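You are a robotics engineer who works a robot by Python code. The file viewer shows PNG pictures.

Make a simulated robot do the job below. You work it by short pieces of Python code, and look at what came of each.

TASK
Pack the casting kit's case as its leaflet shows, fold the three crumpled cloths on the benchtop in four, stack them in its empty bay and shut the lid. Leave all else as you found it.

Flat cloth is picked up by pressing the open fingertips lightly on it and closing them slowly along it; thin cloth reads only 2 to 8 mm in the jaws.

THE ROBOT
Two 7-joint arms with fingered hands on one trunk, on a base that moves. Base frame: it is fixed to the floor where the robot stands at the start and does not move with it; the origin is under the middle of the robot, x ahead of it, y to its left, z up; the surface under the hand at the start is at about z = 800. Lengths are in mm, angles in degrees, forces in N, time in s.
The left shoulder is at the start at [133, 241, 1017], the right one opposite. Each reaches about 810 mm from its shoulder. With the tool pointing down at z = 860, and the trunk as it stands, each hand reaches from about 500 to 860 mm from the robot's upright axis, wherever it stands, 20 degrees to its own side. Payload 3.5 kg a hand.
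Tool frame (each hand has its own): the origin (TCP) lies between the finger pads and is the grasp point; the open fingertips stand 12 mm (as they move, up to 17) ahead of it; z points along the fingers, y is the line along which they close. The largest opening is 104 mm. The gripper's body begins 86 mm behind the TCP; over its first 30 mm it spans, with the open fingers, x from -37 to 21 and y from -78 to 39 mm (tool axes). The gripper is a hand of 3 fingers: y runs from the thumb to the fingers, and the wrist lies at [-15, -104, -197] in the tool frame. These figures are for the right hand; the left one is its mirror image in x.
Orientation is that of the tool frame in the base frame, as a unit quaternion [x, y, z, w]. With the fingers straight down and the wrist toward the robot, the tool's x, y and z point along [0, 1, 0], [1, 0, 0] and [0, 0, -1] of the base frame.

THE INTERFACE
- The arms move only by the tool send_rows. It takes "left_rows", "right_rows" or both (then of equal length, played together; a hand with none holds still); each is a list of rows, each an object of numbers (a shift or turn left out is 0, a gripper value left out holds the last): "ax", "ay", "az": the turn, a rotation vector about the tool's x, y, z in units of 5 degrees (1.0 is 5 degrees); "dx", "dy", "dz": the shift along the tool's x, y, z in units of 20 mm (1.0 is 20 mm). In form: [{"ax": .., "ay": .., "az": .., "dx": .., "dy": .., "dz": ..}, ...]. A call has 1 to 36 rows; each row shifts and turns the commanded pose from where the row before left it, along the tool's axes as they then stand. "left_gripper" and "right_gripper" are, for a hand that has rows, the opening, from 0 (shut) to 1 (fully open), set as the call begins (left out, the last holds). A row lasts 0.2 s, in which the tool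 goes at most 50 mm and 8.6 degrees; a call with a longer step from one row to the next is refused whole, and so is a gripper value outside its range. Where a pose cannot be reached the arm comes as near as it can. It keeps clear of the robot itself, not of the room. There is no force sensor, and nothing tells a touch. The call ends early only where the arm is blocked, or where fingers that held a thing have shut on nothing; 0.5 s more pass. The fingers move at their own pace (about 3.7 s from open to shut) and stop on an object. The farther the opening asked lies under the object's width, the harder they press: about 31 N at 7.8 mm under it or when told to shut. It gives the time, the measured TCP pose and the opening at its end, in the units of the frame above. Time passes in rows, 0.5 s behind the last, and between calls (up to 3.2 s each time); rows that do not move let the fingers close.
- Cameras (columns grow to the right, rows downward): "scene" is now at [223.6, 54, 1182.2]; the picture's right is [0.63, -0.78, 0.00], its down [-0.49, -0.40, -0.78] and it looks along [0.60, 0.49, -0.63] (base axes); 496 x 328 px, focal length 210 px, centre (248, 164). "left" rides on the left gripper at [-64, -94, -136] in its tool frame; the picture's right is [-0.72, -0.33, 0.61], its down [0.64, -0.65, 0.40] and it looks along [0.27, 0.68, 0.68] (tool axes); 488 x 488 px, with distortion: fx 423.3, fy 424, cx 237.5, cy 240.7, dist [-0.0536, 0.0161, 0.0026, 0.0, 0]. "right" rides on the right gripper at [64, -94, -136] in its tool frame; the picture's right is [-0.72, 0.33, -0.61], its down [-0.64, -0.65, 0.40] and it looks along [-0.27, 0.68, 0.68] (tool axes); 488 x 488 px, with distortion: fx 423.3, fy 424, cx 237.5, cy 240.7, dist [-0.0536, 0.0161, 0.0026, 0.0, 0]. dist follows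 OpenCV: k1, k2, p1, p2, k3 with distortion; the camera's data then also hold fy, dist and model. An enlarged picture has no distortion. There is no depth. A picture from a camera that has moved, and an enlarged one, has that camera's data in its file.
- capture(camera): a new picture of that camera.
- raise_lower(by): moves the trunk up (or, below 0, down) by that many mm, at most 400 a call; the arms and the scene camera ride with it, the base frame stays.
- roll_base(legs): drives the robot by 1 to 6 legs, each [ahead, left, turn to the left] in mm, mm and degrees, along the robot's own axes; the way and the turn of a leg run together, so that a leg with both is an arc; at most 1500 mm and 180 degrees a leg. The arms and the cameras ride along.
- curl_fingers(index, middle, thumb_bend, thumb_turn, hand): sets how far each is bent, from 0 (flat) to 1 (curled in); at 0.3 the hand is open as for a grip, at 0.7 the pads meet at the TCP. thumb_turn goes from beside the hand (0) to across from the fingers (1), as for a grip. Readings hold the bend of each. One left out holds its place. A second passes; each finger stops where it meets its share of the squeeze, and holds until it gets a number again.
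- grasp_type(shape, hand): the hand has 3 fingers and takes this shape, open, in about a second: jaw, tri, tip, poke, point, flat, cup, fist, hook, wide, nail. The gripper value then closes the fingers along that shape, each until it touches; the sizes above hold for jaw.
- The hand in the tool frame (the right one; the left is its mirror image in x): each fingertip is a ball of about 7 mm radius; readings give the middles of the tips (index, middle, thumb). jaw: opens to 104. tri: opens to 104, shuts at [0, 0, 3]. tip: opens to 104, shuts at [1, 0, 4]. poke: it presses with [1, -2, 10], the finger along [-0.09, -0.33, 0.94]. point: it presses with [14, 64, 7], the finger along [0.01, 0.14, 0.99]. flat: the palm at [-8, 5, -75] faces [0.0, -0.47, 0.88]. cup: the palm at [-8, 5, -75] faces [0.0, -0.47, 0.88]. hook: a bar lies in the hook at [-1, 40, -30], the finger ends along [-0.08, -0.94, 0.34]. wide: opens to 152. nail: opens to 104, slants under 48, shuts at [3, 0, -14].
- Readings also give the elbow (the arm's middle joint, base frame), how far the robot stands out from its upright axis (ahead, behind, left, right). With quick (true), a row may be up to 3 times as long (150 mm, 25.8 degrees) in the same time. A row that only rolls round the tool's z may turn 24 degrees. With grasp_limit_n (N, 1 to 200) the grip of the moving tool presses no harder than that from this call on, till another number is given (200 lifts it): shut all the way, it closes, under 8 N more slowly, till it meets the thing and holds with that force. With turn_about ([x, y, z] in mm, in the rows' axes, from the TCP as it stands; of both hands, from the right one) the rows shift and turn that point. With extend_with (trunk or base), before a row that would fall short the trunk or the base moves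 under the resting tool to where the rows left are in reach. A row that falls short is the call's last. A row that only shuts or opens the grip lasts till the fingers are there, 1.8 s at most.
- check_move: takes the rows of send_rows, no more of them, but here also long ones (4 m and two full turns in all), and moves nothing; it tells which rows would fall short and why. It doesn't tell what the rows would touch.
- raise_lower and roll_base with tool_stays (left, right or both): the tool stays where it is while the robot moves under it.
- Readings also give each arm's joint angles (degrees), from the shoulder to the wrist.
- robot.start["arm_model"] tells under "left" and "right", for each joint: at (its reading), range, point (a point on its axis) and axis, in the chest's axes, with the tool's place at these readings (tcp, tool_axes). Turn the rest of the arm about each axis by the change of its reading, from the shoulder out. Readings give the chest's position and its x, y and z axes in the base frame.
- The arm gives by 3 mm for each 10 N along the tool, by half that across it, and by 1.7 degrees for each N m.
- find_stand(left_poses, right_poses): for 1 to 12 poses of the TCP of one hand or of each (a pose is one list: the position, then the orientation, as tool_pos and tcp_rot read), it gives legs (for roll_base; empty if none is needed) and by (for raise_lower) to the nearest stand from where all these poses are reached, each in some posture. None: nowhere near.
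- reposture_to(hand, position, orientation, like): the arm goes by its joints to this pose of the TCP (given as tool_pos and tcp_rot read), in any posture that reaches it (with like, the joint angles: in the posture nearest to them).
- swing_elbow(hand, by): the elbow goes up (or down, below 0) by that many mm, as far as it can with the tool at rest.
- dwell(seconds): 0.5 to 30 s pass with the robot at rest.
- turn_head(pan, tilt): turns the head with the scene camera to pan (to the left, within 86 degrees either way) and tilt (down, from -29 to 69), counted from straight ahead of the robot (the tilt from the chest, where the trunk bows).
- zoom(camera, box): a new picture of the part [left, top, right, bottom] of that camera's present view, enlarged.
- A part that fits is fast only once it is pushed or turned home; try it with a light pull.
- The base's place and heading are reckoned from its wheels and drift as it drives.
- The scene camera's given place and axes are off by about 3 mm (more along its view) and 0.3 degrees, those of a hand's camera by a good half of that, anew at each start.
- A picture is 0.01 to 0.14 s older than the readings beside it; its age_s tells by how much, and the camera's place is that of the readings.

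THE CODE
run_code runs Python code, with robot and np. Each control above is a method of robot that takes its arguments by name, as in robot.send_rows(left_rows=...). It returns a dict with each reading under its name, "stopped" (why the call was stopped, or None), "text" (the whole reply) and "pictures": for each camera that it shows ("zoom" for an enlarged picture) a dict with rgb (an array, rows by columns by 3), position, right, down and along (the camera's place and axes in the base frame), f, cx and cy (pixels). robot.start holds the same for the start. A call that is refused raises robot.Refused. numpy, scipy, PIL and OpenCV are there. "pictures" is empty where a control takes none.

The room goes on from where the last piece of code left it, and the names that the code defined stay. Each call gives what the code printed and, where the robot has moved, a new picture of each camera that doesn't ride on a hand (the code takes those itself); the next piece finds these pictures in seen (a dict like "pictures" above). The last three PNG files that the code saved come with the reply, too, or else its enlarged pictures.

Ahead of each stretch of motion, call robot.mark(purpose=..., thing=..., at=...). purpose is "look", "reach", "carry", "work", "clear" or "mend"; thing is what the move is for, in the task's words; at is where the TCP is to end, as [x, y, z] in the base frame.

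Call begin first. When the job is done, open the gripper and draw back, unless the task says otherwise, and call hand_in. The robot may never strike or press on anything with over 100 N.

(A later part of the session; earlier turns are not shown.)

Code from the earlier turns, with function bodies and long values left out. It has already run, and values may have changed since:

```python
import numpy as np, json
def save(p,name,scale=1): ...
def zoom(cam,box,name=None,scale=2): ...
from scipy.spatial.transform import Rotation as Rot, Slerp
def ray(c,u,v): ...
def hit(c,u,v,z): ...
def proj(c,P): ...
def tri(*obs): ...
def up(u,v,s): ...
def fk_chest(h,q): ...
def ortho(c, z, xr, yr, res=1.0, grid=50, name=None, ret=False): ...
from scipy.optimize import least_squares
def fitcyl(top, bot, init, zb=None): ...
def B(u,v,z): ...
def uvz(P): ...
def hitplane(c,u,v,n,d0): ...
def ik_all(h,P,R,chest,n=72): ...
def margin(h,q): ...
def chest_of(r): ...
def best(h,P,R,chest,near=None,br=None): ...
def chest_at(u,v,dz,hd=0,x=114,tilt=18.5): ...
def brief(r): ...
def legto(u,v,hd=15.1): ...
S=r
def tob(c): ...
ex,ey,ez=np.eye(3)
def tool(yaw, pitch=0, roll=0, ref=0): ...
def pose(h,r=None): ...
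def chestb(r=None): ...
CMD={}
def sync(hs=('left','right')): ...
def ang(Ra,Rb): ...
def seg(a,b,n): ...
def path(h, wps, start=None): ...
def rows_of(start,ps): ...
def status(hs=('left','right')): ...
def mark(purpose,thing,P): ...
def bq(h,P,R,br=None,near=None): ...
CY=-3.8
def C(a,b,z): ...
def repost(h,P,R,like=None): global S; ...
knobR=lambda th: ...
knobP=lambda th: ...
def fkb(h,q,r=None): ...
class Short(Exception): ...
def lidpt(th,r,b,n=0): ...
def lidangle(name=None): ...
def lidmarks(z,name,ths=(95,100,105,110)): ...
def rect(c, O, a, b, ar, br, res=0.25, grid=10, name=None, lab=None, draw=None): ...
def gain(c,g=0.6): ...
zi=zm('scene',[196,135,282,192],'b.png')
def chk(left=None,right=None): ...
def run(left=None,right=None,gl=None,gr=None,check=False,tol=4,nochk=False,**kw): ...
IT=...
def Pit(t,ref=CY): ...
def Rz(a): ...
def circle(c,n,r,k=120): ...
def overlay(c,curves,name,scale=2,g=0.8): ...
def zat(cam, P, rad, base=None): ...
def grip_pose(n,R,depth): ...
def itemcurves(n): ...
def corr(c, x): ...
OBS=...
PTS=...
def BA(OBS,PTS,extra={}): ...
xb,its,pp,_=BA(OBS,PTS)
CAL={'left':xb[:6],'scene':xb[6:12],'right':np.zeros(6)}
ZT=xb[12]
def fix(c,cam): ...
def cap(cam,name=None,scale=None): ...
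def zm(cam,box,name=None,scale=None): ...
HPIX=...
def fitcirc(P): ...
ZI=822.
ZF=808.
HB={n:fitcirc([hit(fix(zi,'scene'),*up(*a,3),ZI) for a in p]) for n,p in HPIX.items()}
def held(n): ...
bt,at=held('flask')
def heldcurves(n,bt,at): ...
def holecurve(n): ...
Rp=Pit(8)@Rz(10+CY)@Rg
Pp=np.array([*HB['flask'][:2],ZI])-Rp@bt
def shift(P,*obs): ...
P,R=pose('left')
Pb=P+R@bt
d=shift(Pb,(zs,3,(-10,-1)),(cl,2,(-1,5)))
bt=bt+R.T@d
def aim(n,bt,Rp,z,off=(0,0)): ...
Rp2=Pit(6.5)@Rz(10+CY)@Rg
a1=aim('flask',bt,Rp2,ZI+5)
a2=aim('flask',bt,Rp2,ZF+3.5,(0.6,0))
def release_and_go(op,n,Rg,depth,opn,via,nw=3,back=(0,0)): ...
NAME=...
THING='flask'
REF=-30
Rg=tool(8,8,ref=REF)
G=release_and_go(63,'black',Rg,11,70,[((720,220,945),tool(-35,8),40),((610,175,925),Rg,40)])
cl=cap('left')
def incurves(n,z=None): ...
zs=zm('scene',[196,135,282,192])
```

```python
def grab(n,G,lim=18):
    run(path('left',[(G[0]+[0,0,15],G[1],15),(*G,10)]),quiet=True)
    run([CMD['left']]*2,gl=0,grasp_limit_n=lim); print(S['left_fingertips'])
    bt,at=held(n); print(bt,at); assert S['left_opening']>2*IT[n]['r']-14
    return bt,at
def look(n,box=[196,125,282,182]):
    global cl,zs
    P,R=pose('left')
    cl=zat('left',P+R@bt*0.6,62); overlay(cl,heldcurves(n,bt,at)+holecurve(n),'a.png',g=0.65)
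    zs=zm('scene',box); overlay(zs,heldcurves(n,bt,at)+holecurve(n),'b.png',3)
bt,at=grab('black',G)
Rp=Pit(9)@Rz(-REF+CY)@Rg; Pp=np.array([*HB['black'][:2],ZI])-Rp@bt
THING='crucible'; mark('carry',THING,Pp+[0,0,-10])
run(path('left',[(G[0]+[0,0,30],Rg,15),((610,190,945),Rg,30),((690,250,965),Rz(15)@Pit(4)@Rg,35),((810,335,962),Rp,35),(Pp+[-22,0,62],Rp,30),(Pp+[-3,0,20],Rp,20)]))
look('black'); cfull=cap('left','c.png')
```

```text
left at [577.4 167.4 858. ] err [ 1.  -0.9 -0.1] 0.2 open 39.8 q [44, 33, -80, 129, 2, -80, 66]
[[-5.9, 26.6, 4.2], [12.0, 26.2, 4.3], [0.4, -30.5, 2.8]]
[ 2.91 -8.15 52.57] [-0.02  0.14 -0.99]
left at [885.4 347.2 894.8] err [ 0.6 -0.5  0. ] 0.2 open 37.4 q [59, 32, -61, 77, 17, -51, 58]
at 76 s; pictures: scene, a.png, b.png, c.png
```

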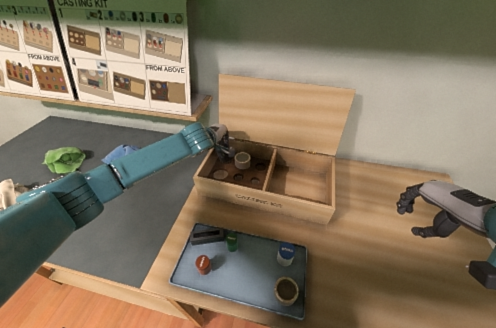

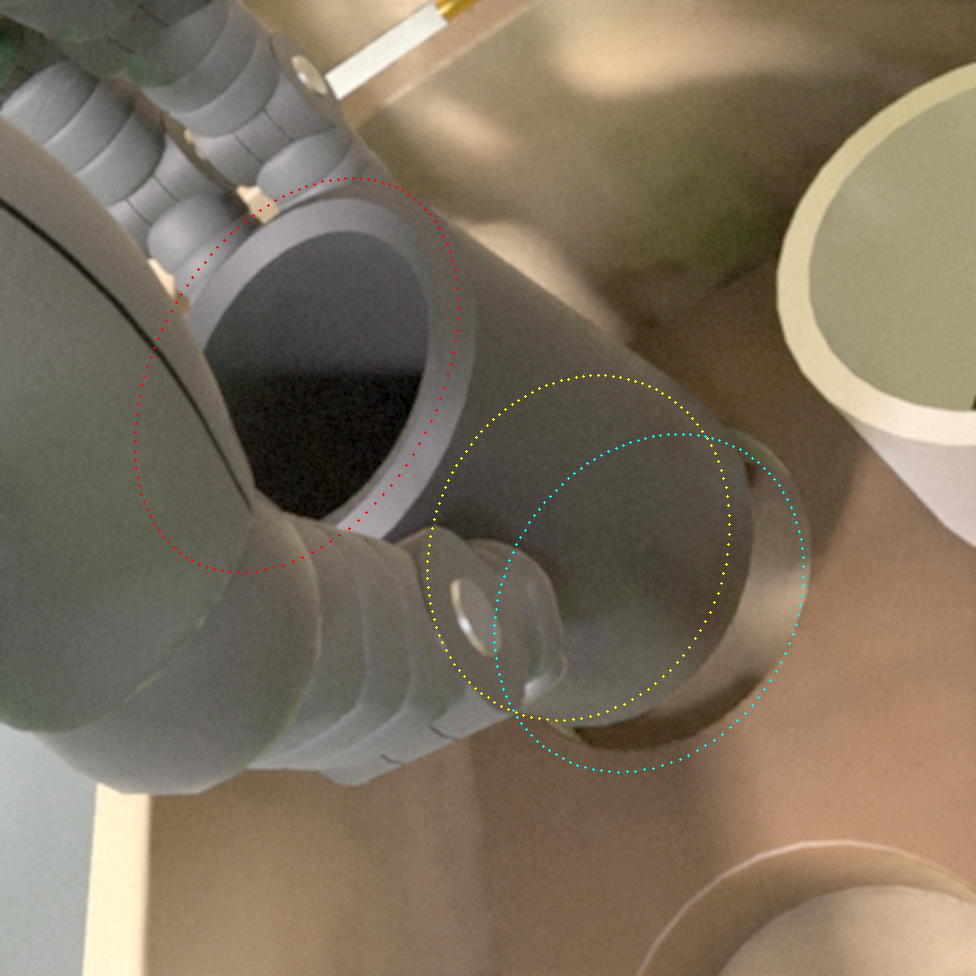

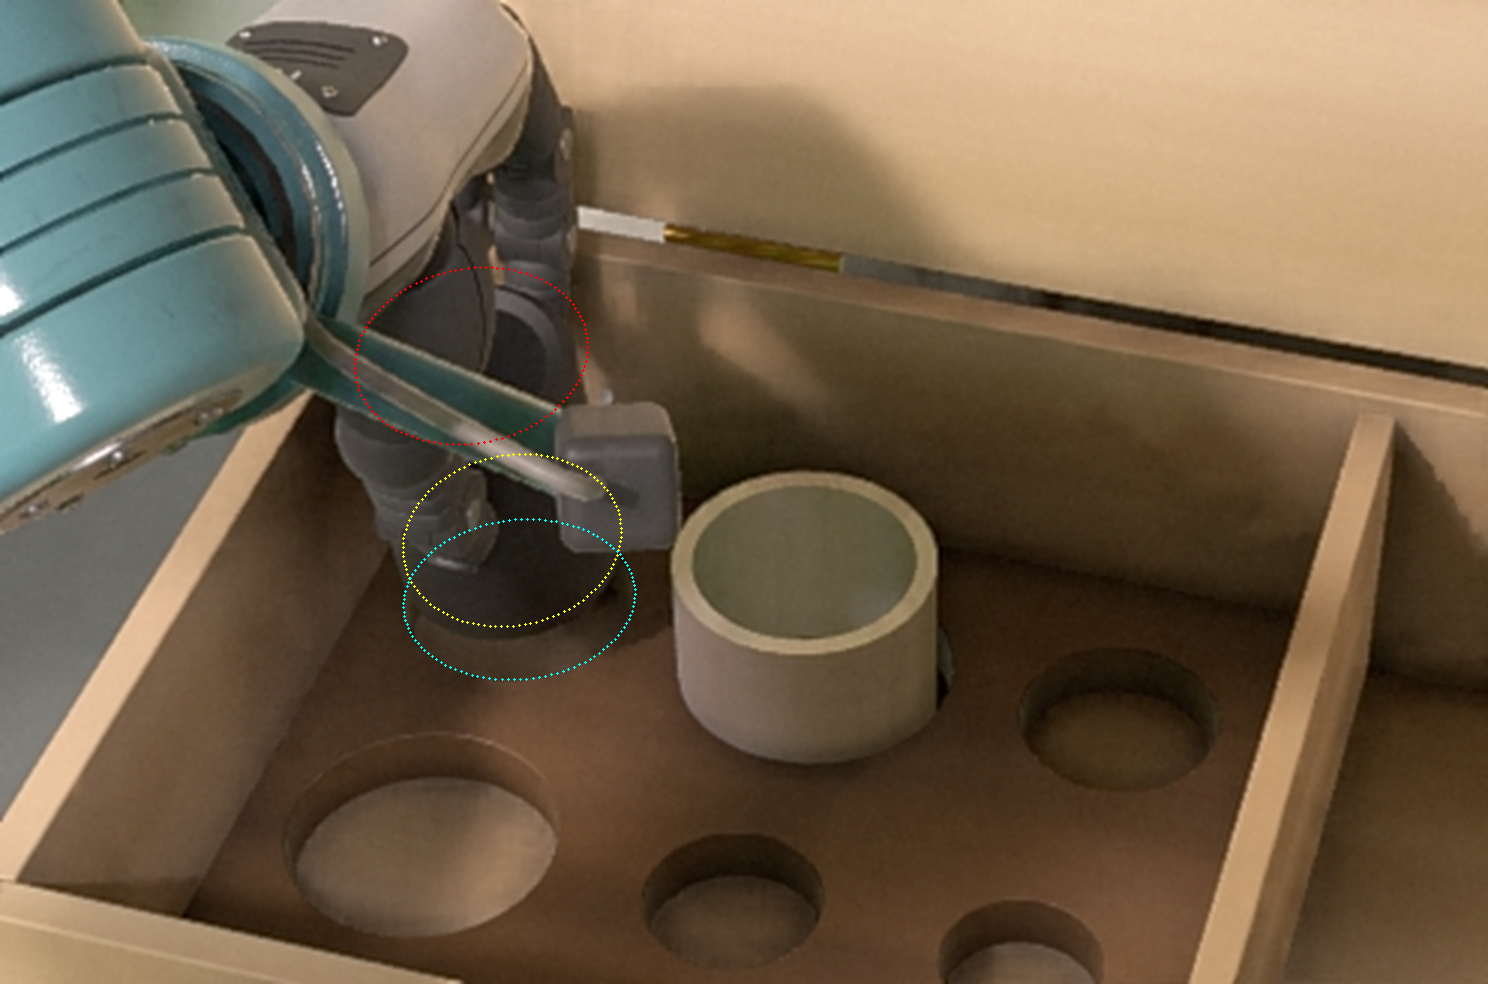

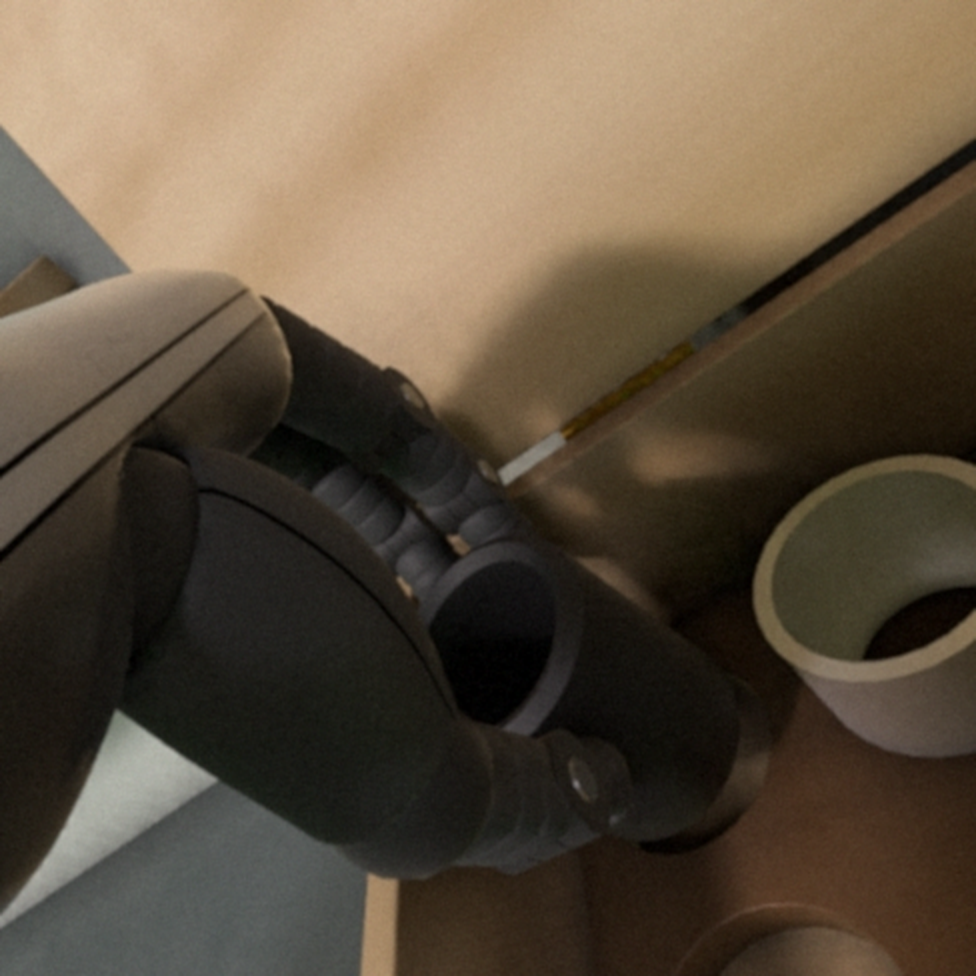

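```python
def fitheld(n,obs,bt0,at0,sig=(3,4)):
    # obs: (picture, scale, 'top'/'bot'/'side', points)
    it=IT[n]; P,R=pose('left')
    def geo(x):
        a=Rot.from_rotvec(np.radians([x[3],x[4],0])).apply(at0); b=bt0+x[:3]+(at0-a)*it['h']*.8; return b,a
    def res(x):
        b,a=geo(x); Bc=P+R@b; A=R@a; out=[x[:3]/sig[0],x[3:]/sig[1]]
        for c,s,k,pts in obs:
            for u,v in pts:
                o,d=ray(c,*up(u,v,s))
                if k=='side': m=np.cross(d,A); out.append([(abs((Bc-o)@m)/np.linalg.norm(m)-it['r'])/.4])
                else:
                    Cc=Bc+A*it['h']*(k=='top'); Q=o+d*((Cc-o)@A)/(d@A); out.append([(np.linalg.norm(Q-Cc)-it['r'])/.5])
        return np.concatenate(out)
    r=least_squares(res,np.zeros(5),loss='soft_l1'); b,a=geo(r.x)
    print('moved',r.x,'rms',np.sqrt((r.fun[5:]**2).mean()).round(2),'bottom',P+R@b,'axis',R@a); return b,a
cb1=cl
hk=[(813,560),(795,630),(745,700),(680,738),(625,752),(575,742),(795,480),(735,430)]
print('hole by hand cam',fitcirc([hit(cl,*up(*a,2),ZI) for a in hk]),HB['black'])
OBS+=[('scene',zi,3,n,'hole',p) for n,p in HPIX.items()]
OBS+=[('left',cl['raw'],2,'black','hole',hk),('left',cl['raw'],2,'dish','hole',[(835,841),(720,875),(650,955),(930,860)])]
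xb,its,pp,ee=BA(OBS,PTS,HB)
```

```text
hole by hand cam [897.01 346.83  25.39] [895.23 349.02  25.56]
left [-1.52  0.41  0.68  0.18  0.05 -0.05] [1.42 1.29 1.4  0.13 0.11 0.13] 
scene [-0.89 -0.43 -1.67 -0.19  0.08  0.27] [2.23 2.13 2.   0.15 0.16 0.17] 
tray z 805.3 1.8 inlay z 818.4 4.6 rms 0.54
{'flask': array([497.56, 234.4 ,  28.2 , 850.13]), 'black': array([578.77, 168.38,  23.87, 866.08]), 'borax': array([579.61,  95.01,  20.  , 859.89]), 'dish': array([499.07,  87.13,  27.01, 833.91]), 'red': array([512.97, 294.59,  17.04, 848.99]), 'green': array([582.03, 239.09,  14.79, 855.39])}
{'FR': array([705.24, -22.55, 888.2 ]), 'FRb': array([706.73, -23.19, 799.44]), 'B': array([577.69, 108.25, 860.21]), 'Bt': array([582.74, 108.33, 860.85]), 'X': array([577.12,  80.92, 860.21]), 'm2': array([618.4 , 276.46, 834.14]), 'm3': array([593.95, 266.28, 831.78]), 'mi1': array([608.92, 282.47, 834.72]), 'mi2': array([595.8 , 277.77, 834.94]), 'mi3': array([584.44, 349.74, 834.14]), 'mi4': array([572.34, 344.58, 832.62]), 'm4b': array([561.86, 351.02, 806.17])}
{'black': array([901.37, 349.08,  25.9 ]), 'flask': array([894.47, 279.37,  29.88]), 'borax': array([891.45, 211.82,  21.66]), 'dish': array([828.96, 349.29,  28.7 ]), 'red': array([823.99, 281.44,  18.73]), 'green': array([819.33, 219.83,  16.78])}
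at 76 s; pictures: none, as the robot has not moved
```

```python
bt2,at2=fitheld('black',[(cl,2,'top',[(340,198),(270,225),(215,275),(410,228),(472,365),(462,420),(430,485),(388,537)]),(cl,2,'bot',[(753,535),(742,600),(700,672),(640,715)]),(cl,2,'side',[(460,228),(600,325),(700,410)]),(zs,3,'bot',[(500,638),(430,615)]),(zs,3,'top',[(510,284),(560,340)])],bt,at)
P,R=pose('left'); print('nominal',P+R@bt,R@at)
bt,at=bt2,at2
overlay(cl,heldcurves('black',bt,at),'a.png',g=.65); overlay(zs,heldcurves('black',bt,at),'b.png',3);
```

```text
moved [-0.66 -3.62 -0.18 -1.51 -1.7 ] rms 2.51 bottom [890.85 346.13 841.49] axis [-0.19  0.04  0.98]
nominal [892.94 348.4  842.07] [-0.16  0.01  0.99]
at 76 s; pictures: a.png, b.png
```

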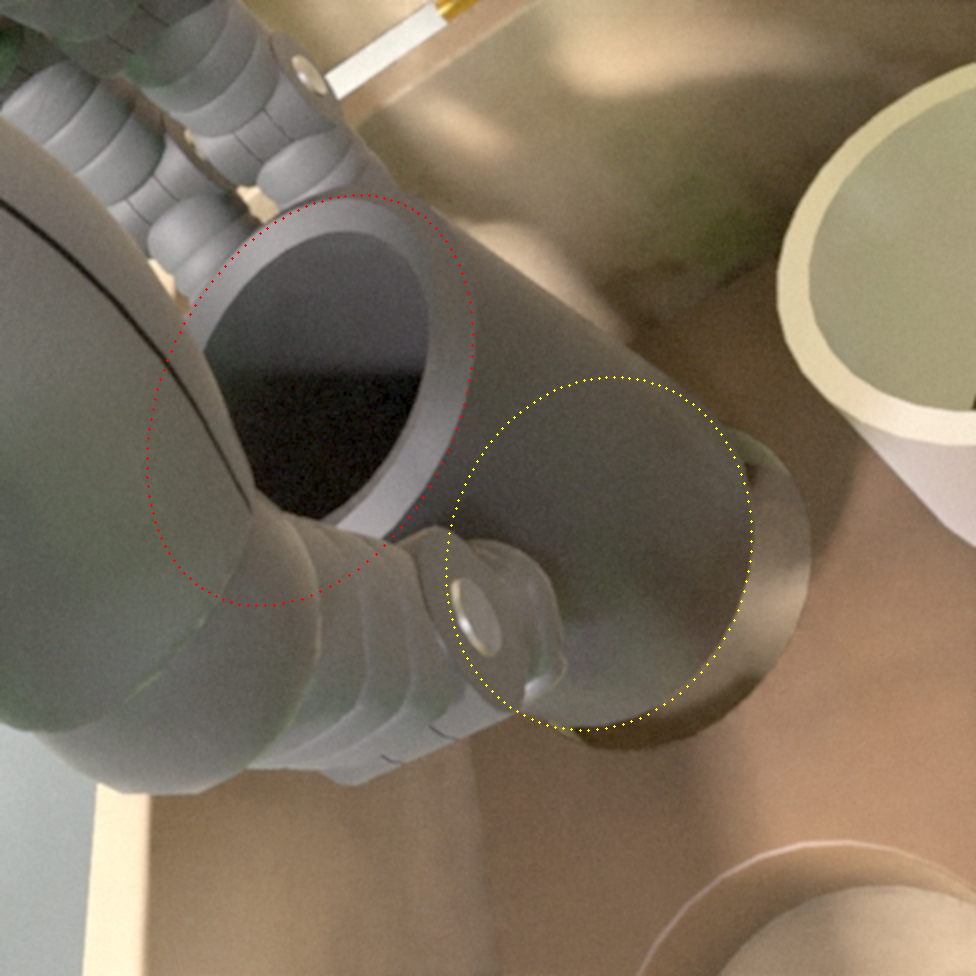

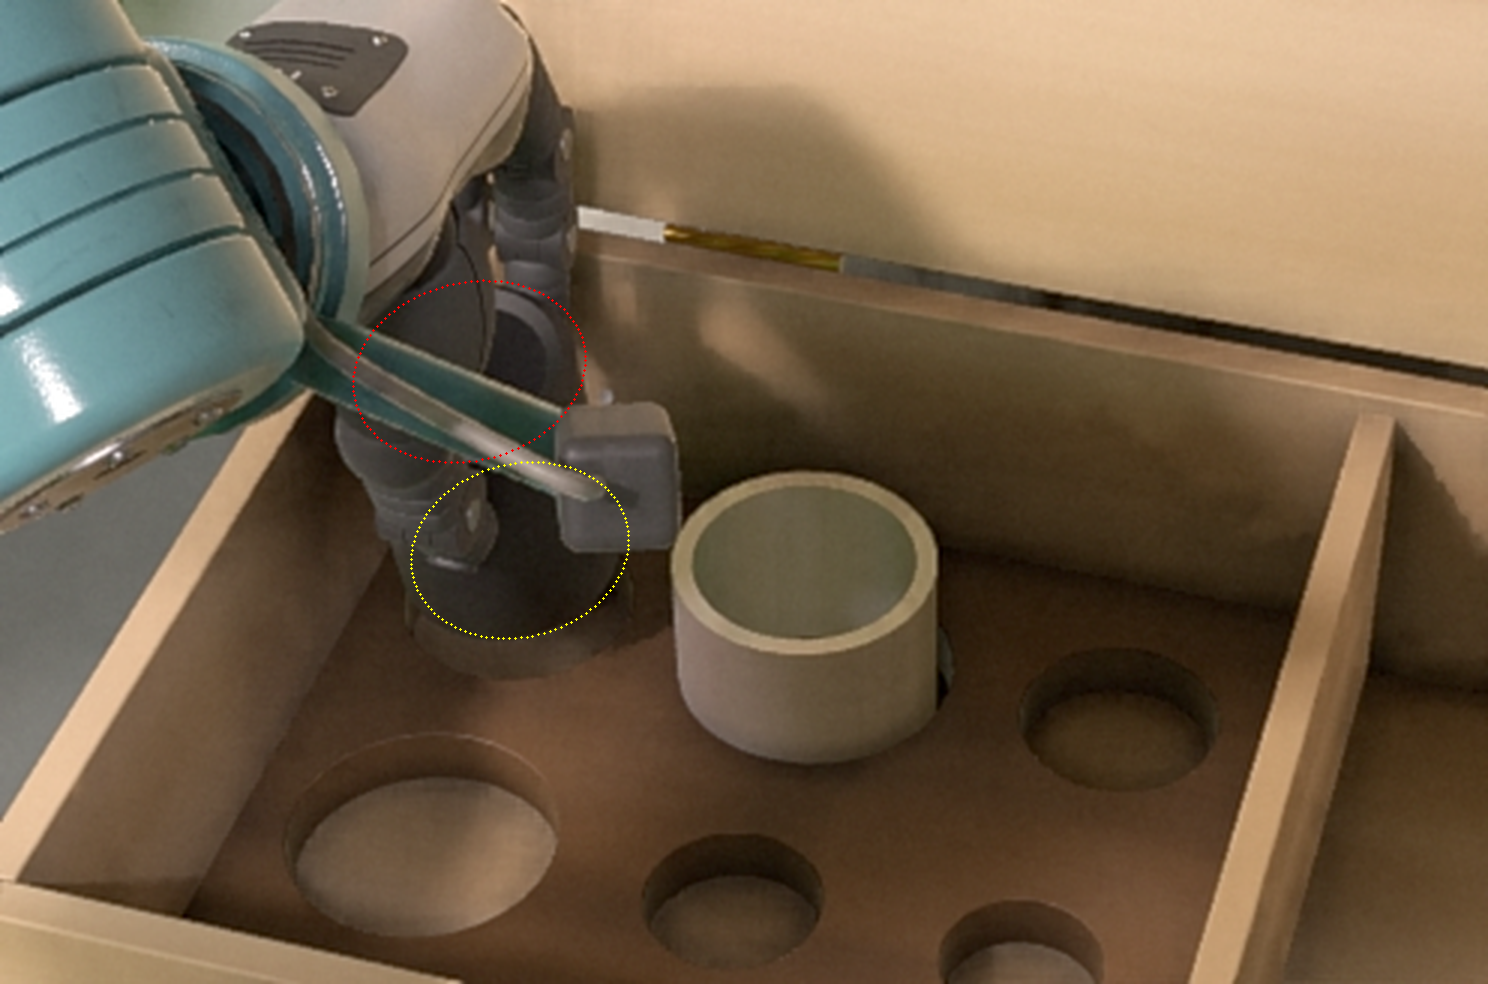

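```python
def aimh(hole,bt,Rp,z,off=(0,0)):
    tgt=np.array([hole[0]+off[0],hole[1]+off[1],z]); P,R=pose('left')
    return tgt-(R@CMD['left'][1].T@Rp)@bt-(P-CMD['left'][0])
hole=(896.8,347.0); Rp2=Rot.from_euler('x',1.5,degrees=True).as_matrix()@Pit(-2)@Rp; print(Rp2@at)
run(path('left',[(aimh(hole,bt,Rp2,ZI+6),Rp2,8),(aimh(hole,bt,Rp2,ZF+4.5,(0.8,0)),Rp2,4)]))
look('black')
```

```text
[-0.15  0.01  0.99]
left at [894.  346.4 866.1] err [ 0.5 -0.7  0.2] 0.3 open 37.4 q [60, 28, -62, 68, 17, -48, 55]
at 78 s; pictures: scene, a.png, b.png
```

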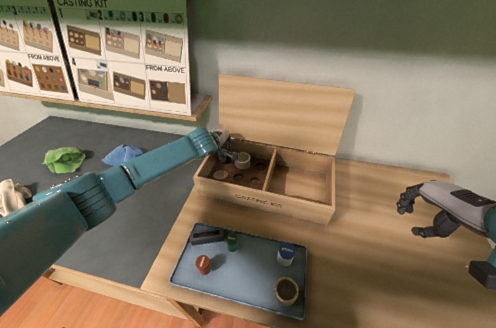

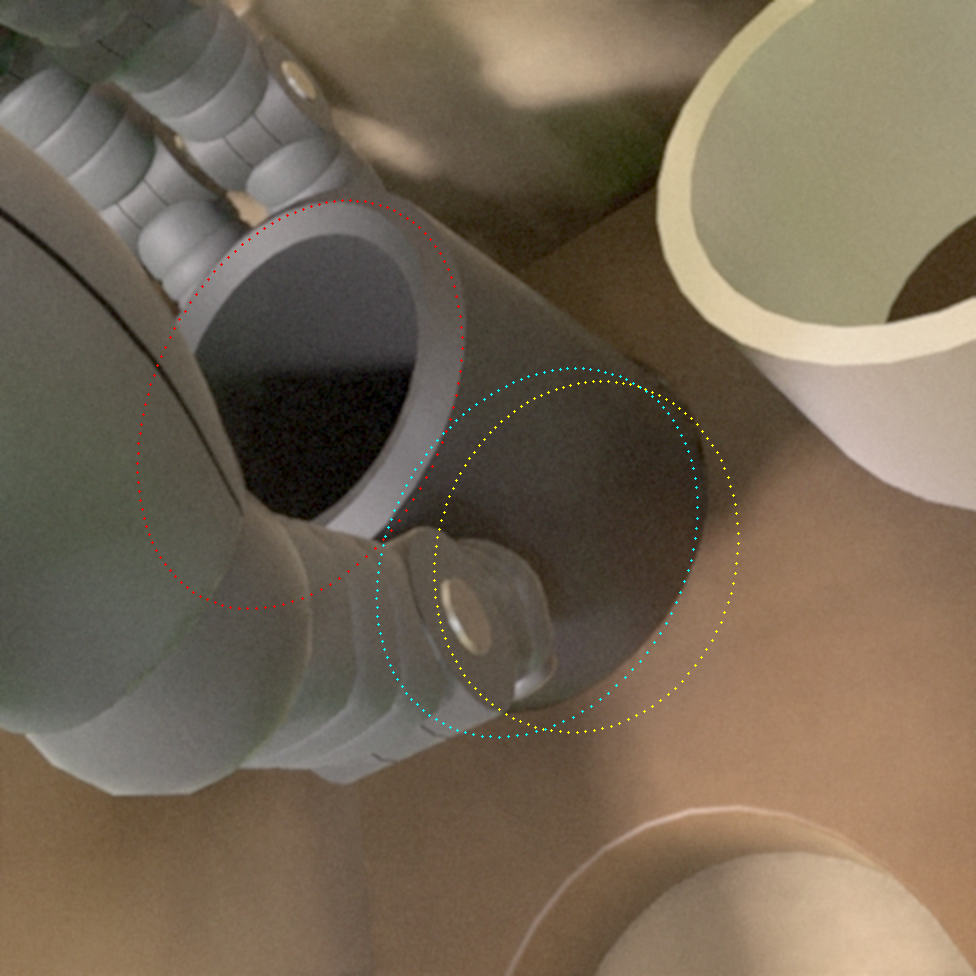

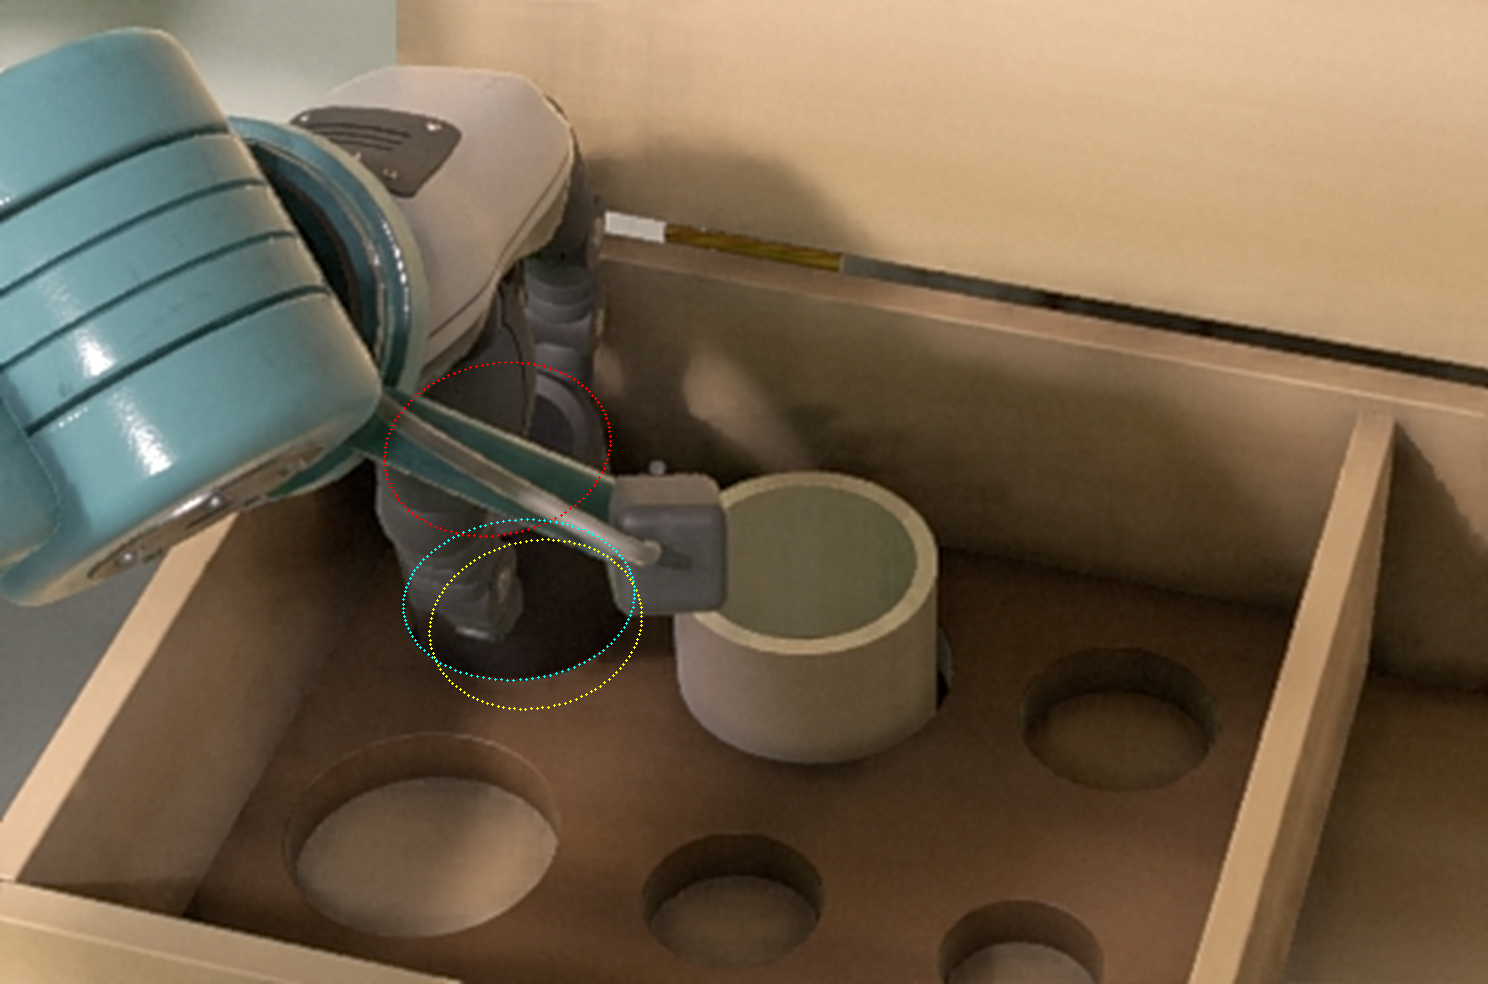

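```python
REF=-35; Rg=tool(5,7,ref=REF)
G=release_and_go(49,'borax',Rg,10,62,[((740,240,955),tool(-12,12),40),((620,115,920),Rg,40)])
cl=cap('left'); overlay(cl,itemcurves('dish')+itemcurves('borax'),'a.png')
zs=zm('scene',[196,135,282,192]); overlay(zs,incurves('flask')+incurves('black'),'b.png',3)
```

```text
left at [577.9  94.2 893.4] err [ 0.6 -0.9  0.6] 0.5 open 62.2 q [51, 20, -80, 125, 11, -85, 62]
at 84 s; pictures: scene, a.png, b.png
```

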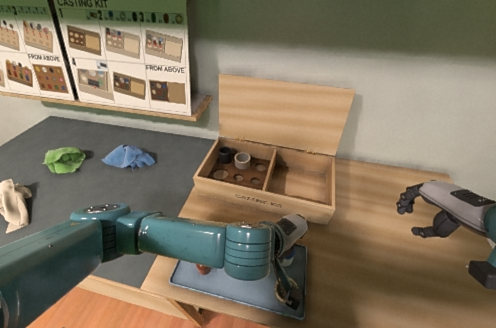

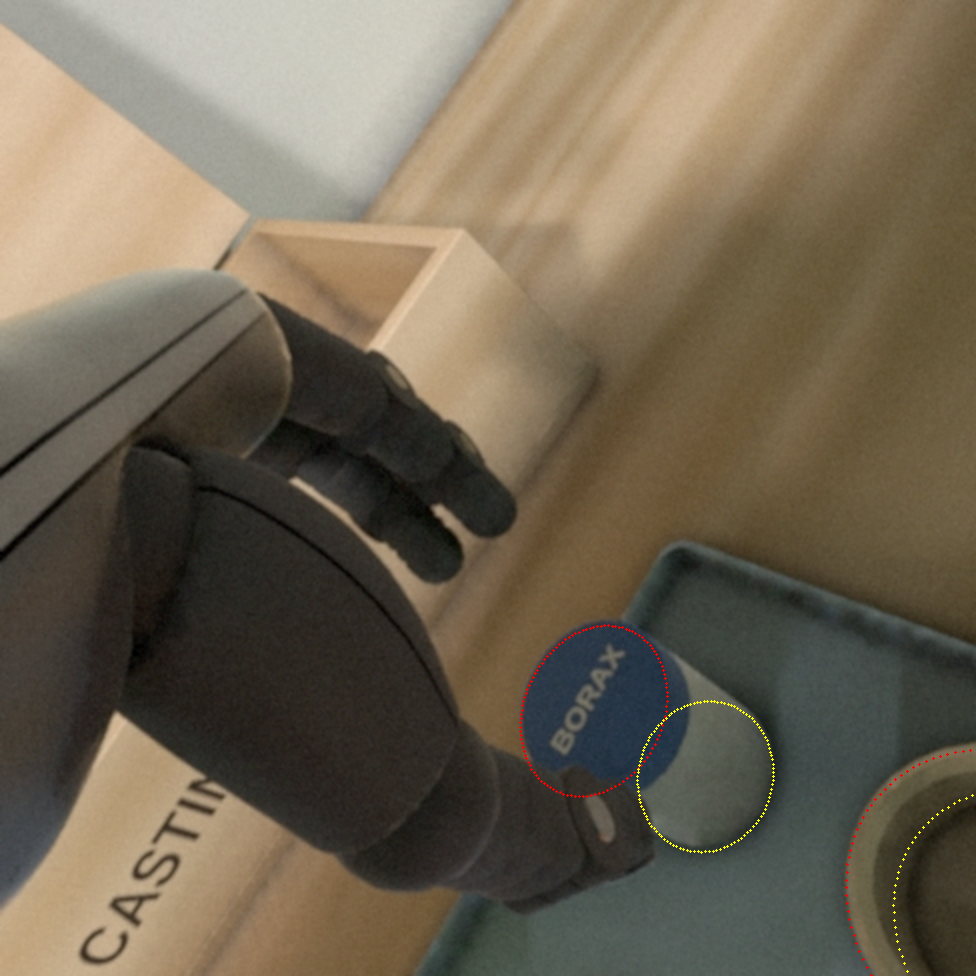

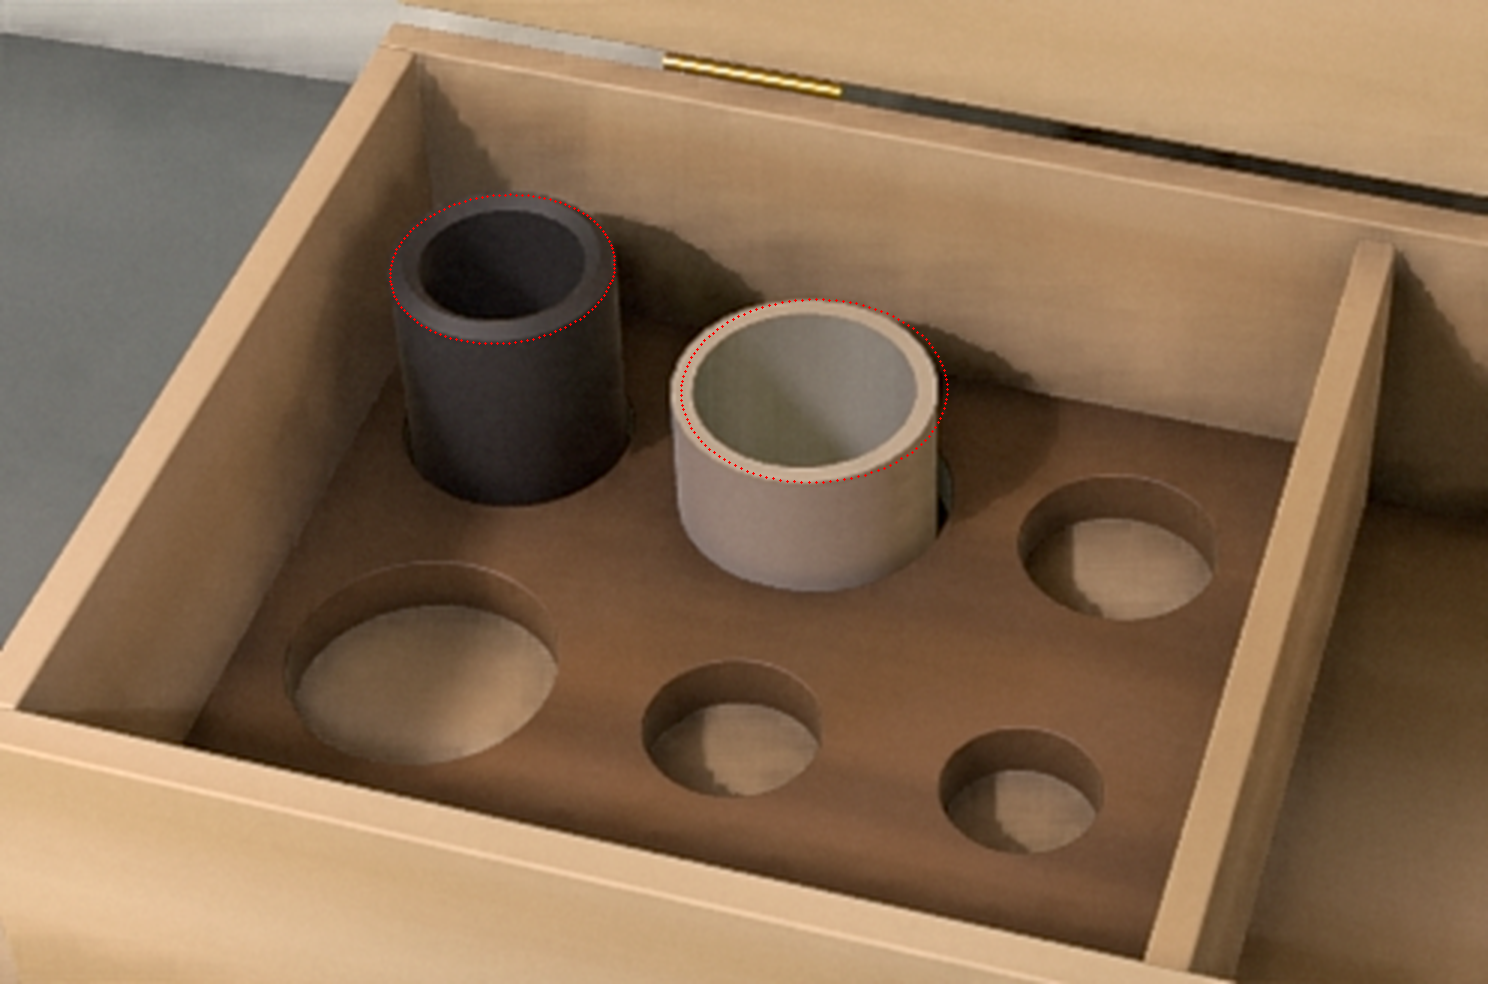

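```python
IT['borax']['p']=(579.8,95.3); G=grip_pose('borax',Rg,11); G=(G[0]+Rg[:,1]*1.5,Rg)
bt,at=grab('borax',G,15)
Rp=Pit(7)@Rz(-REF+CY)@Rg; Pp=np.array([*HB['borax'][:2],ZI])-Rp@bt
THING='borax jar'; mark('carry',THING,Pp+[0,0,-10])
run(path('left',[(G[0]+[0,0,30],Rg,15),((610,110,940),Rg,30),((690,150,962),Rz(15)@Pit(4)@Rg,35),((810,205,958),Rp,35),(Pp+[-20,0,60],Rp,30),(Pp+[0,0,20],Rp,20)]))
look('borax')
```

```text
left at [580.9  92.2 852.5] err [ 0.9 -1.3  0.5] 0.4 open 31.4 q [49, 21, -84, 119, 7, -78, 63]
[[-6.0, 21.4, 4.3], [11.1, 21.0, 4.2], [-0.7, -27.6, 3.1]]
[ 2.89 -8.18 47.06] [-0.01  0.12 -0.99]
left at [882.9 211.3 889.9] err [0.8 0.3 0.2] 0.2 open 31.7 q [64, 13, -65, 67, 13, -58, 60]
at 91 s; pictures: scene, a.png, b.png
```

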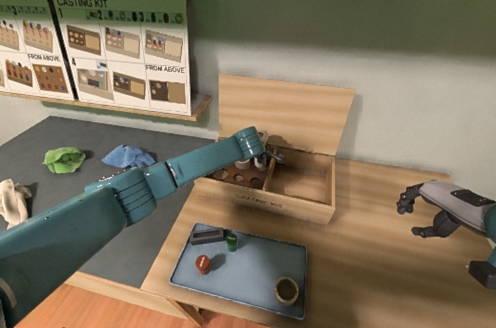

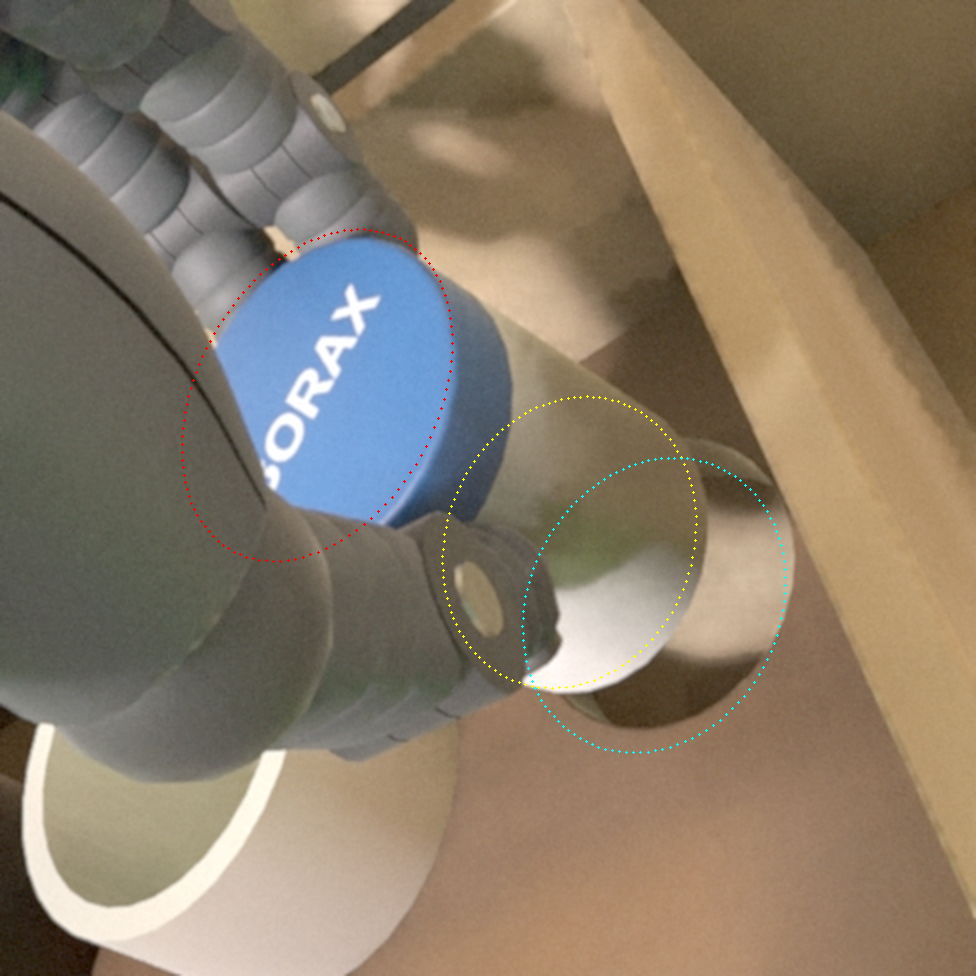

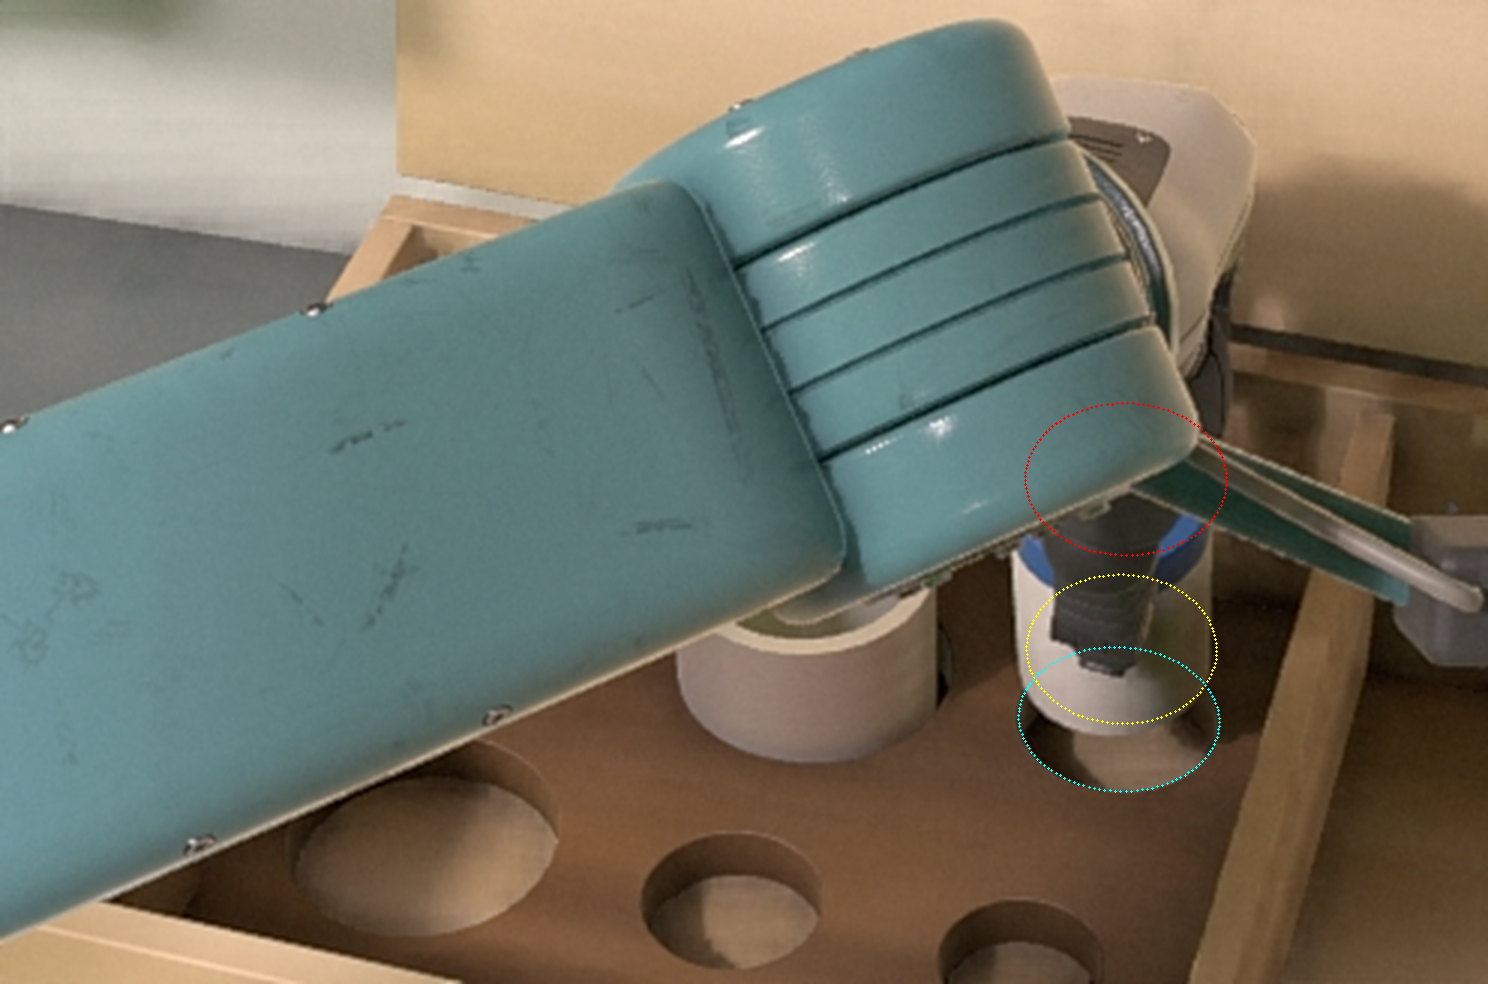

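```python
P,R=pose('left'); d=shift(P+R@bt,(cl,2,(2,27)),(zs,3,(-8,11))); bt=bt+R.T@d
print('hole by hand cam',fitcirc([hit(cl,*up(*a,2),ZI) for a in [(795,550),(775,640),(720,703),(640,729),(590,718),(700,438),(760,470)]]),HB['borax'])
hole=HB['borax']
run(path('left',[(aimh(hole,bt,Rp,ZI+5),Rp,8),(aimh(hole,bt,Rp,ZF+3.5,(0.6,0)),Rp,4)]))
look('borax')
```

```text
shift [-3.85  1.11  0.09] res [-0.04 -0.1  -0.04  0.12  0.04]
hole by hand cam [887.63 210.41  21.59] [885.46 212.89  21.45]
left at [886.2 209.4 858.9] err [ 0.5 -0.1  0. ] 0.1 open 31.4 q [62, 11, -67, 61, 11, -53, 62]
at 93 s; pictures: scene, a.png, b.png
```

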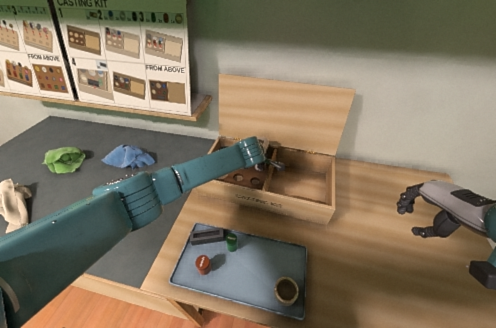

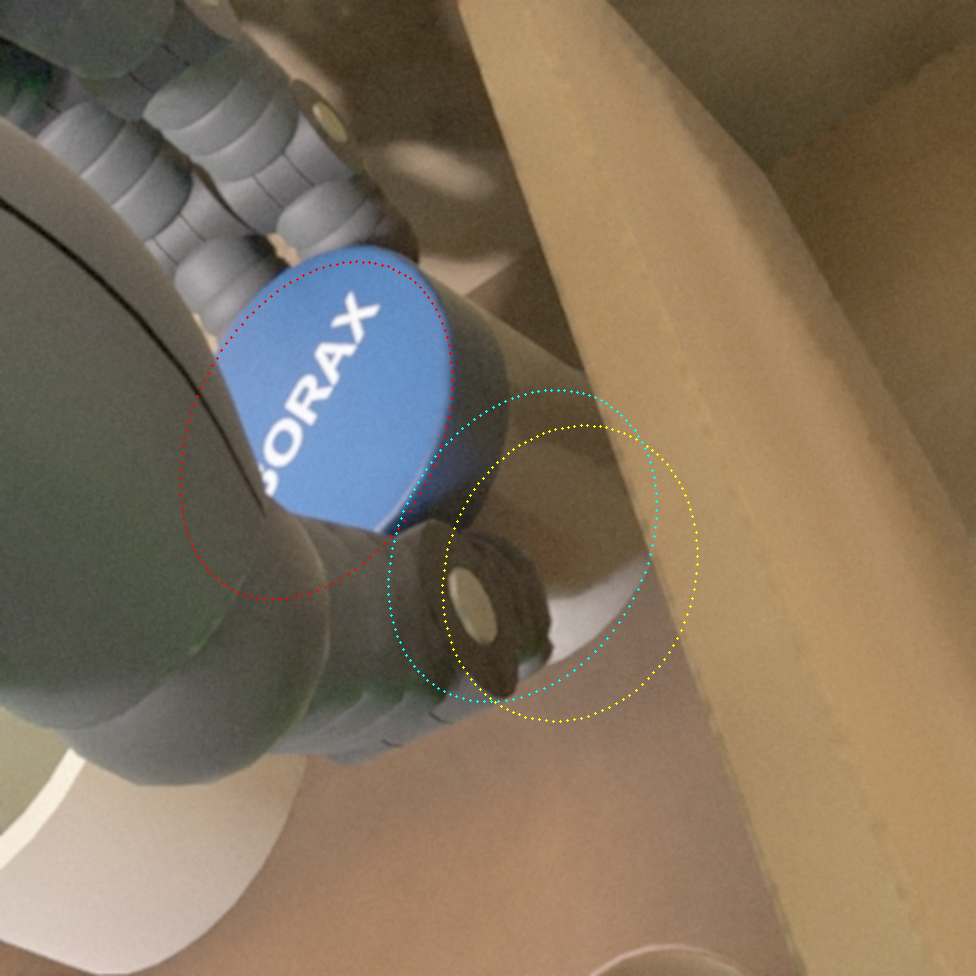

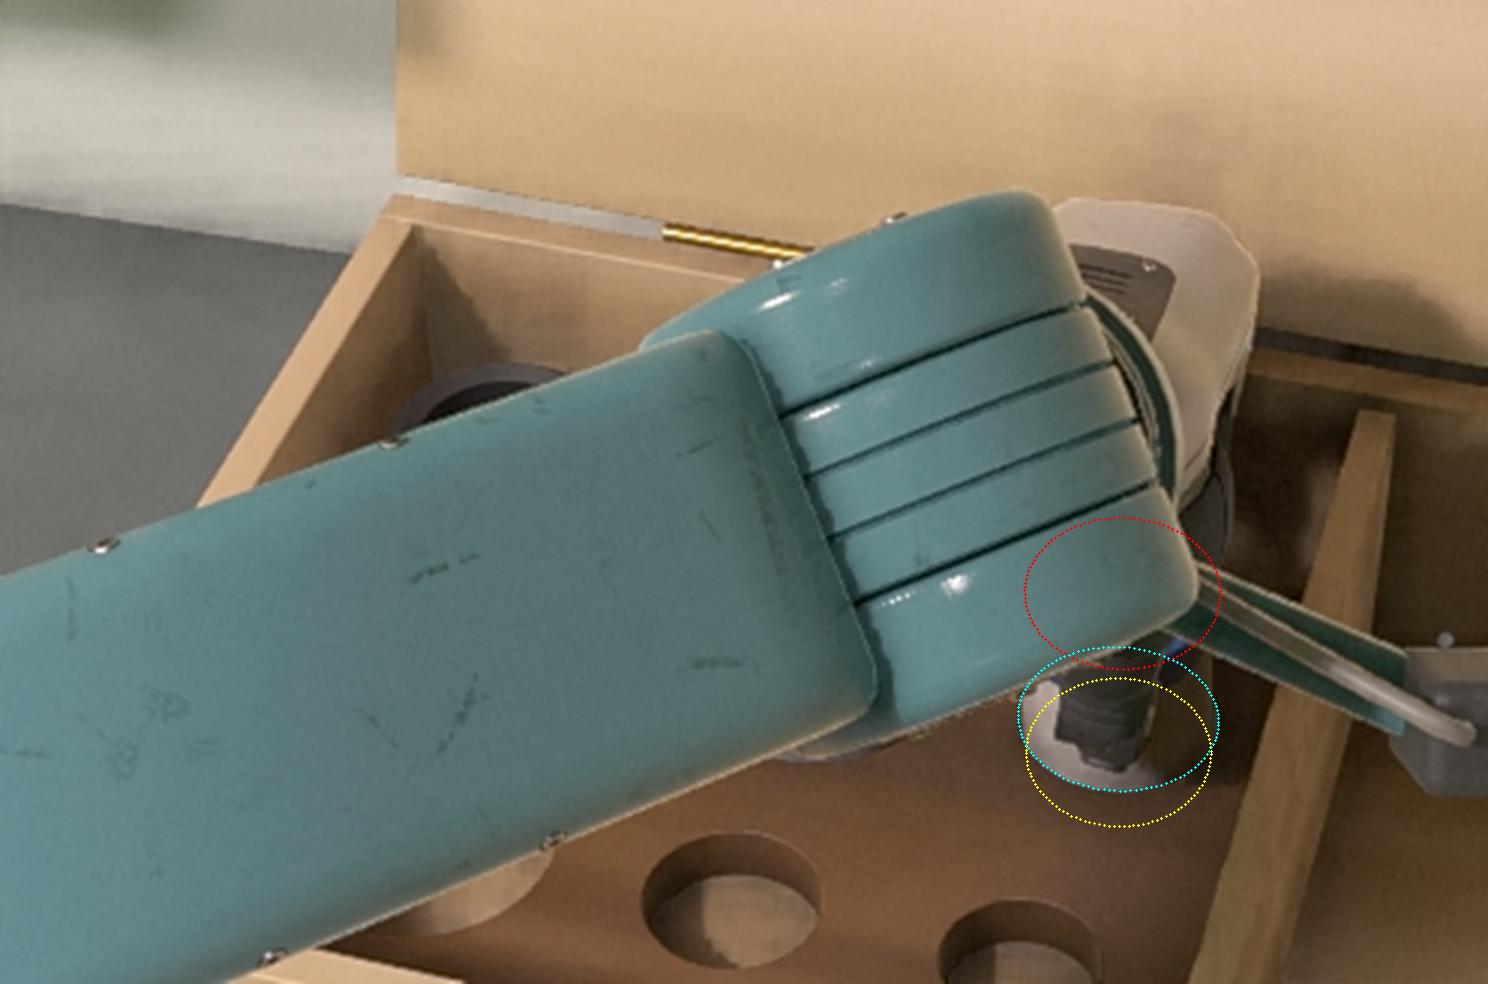

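```python
IT['dish']['p']=(498.8,87.5); Rpd=tool(-35,3,4,ref=CY); DY=-14; Rg=Rz(DY)@Rpd
G=release_and_go(43,'dish',Rg,7,74,[((720,150,950),tool(-25,8),40),((560,100,900),Rg,40)])
cl=cap('left'); overlay(cl,itemcurves('dish'),'a.png')
zs=zm('scene',[196,135,282,192]); overlay(zs,incurves('flask')+incurves('black')+incurves('borax'),'b.png',3)
```

```text
Traceback (most recent call last):
  File "code44", line 3, in <module>
    G=release_and_go(43,'dish',Rg,7,74,[((720,150,950),tool(-25,8),40),((560,100,900),Rg,40)])
  File "code36", line 7, in release_and_go
    run(path('left',via+[(pre,Rg,25)]),gl=opn)
    ~~~^^^^^^^^^^^^^^^^^^^^^^^^^^^^^^^^^^^^^^^
  File "code29", line 14, in run
    if not ok: raise Short('not sent: '+t)
               ^^^^^^^^^^^^^^^^^^^^^^^^^^^
Short: not sent: 13 rows: left hand would fall short: row 12, 13 (row 12: the arm would meet the robot's body; short by 13.0 mm and 0.0 degrees; the last pose is in reach with the trunk moved by 50.0 mm; with extend_with the robot looks for a place from which the rows are in reach)
at 96 s; pictures: scene
```

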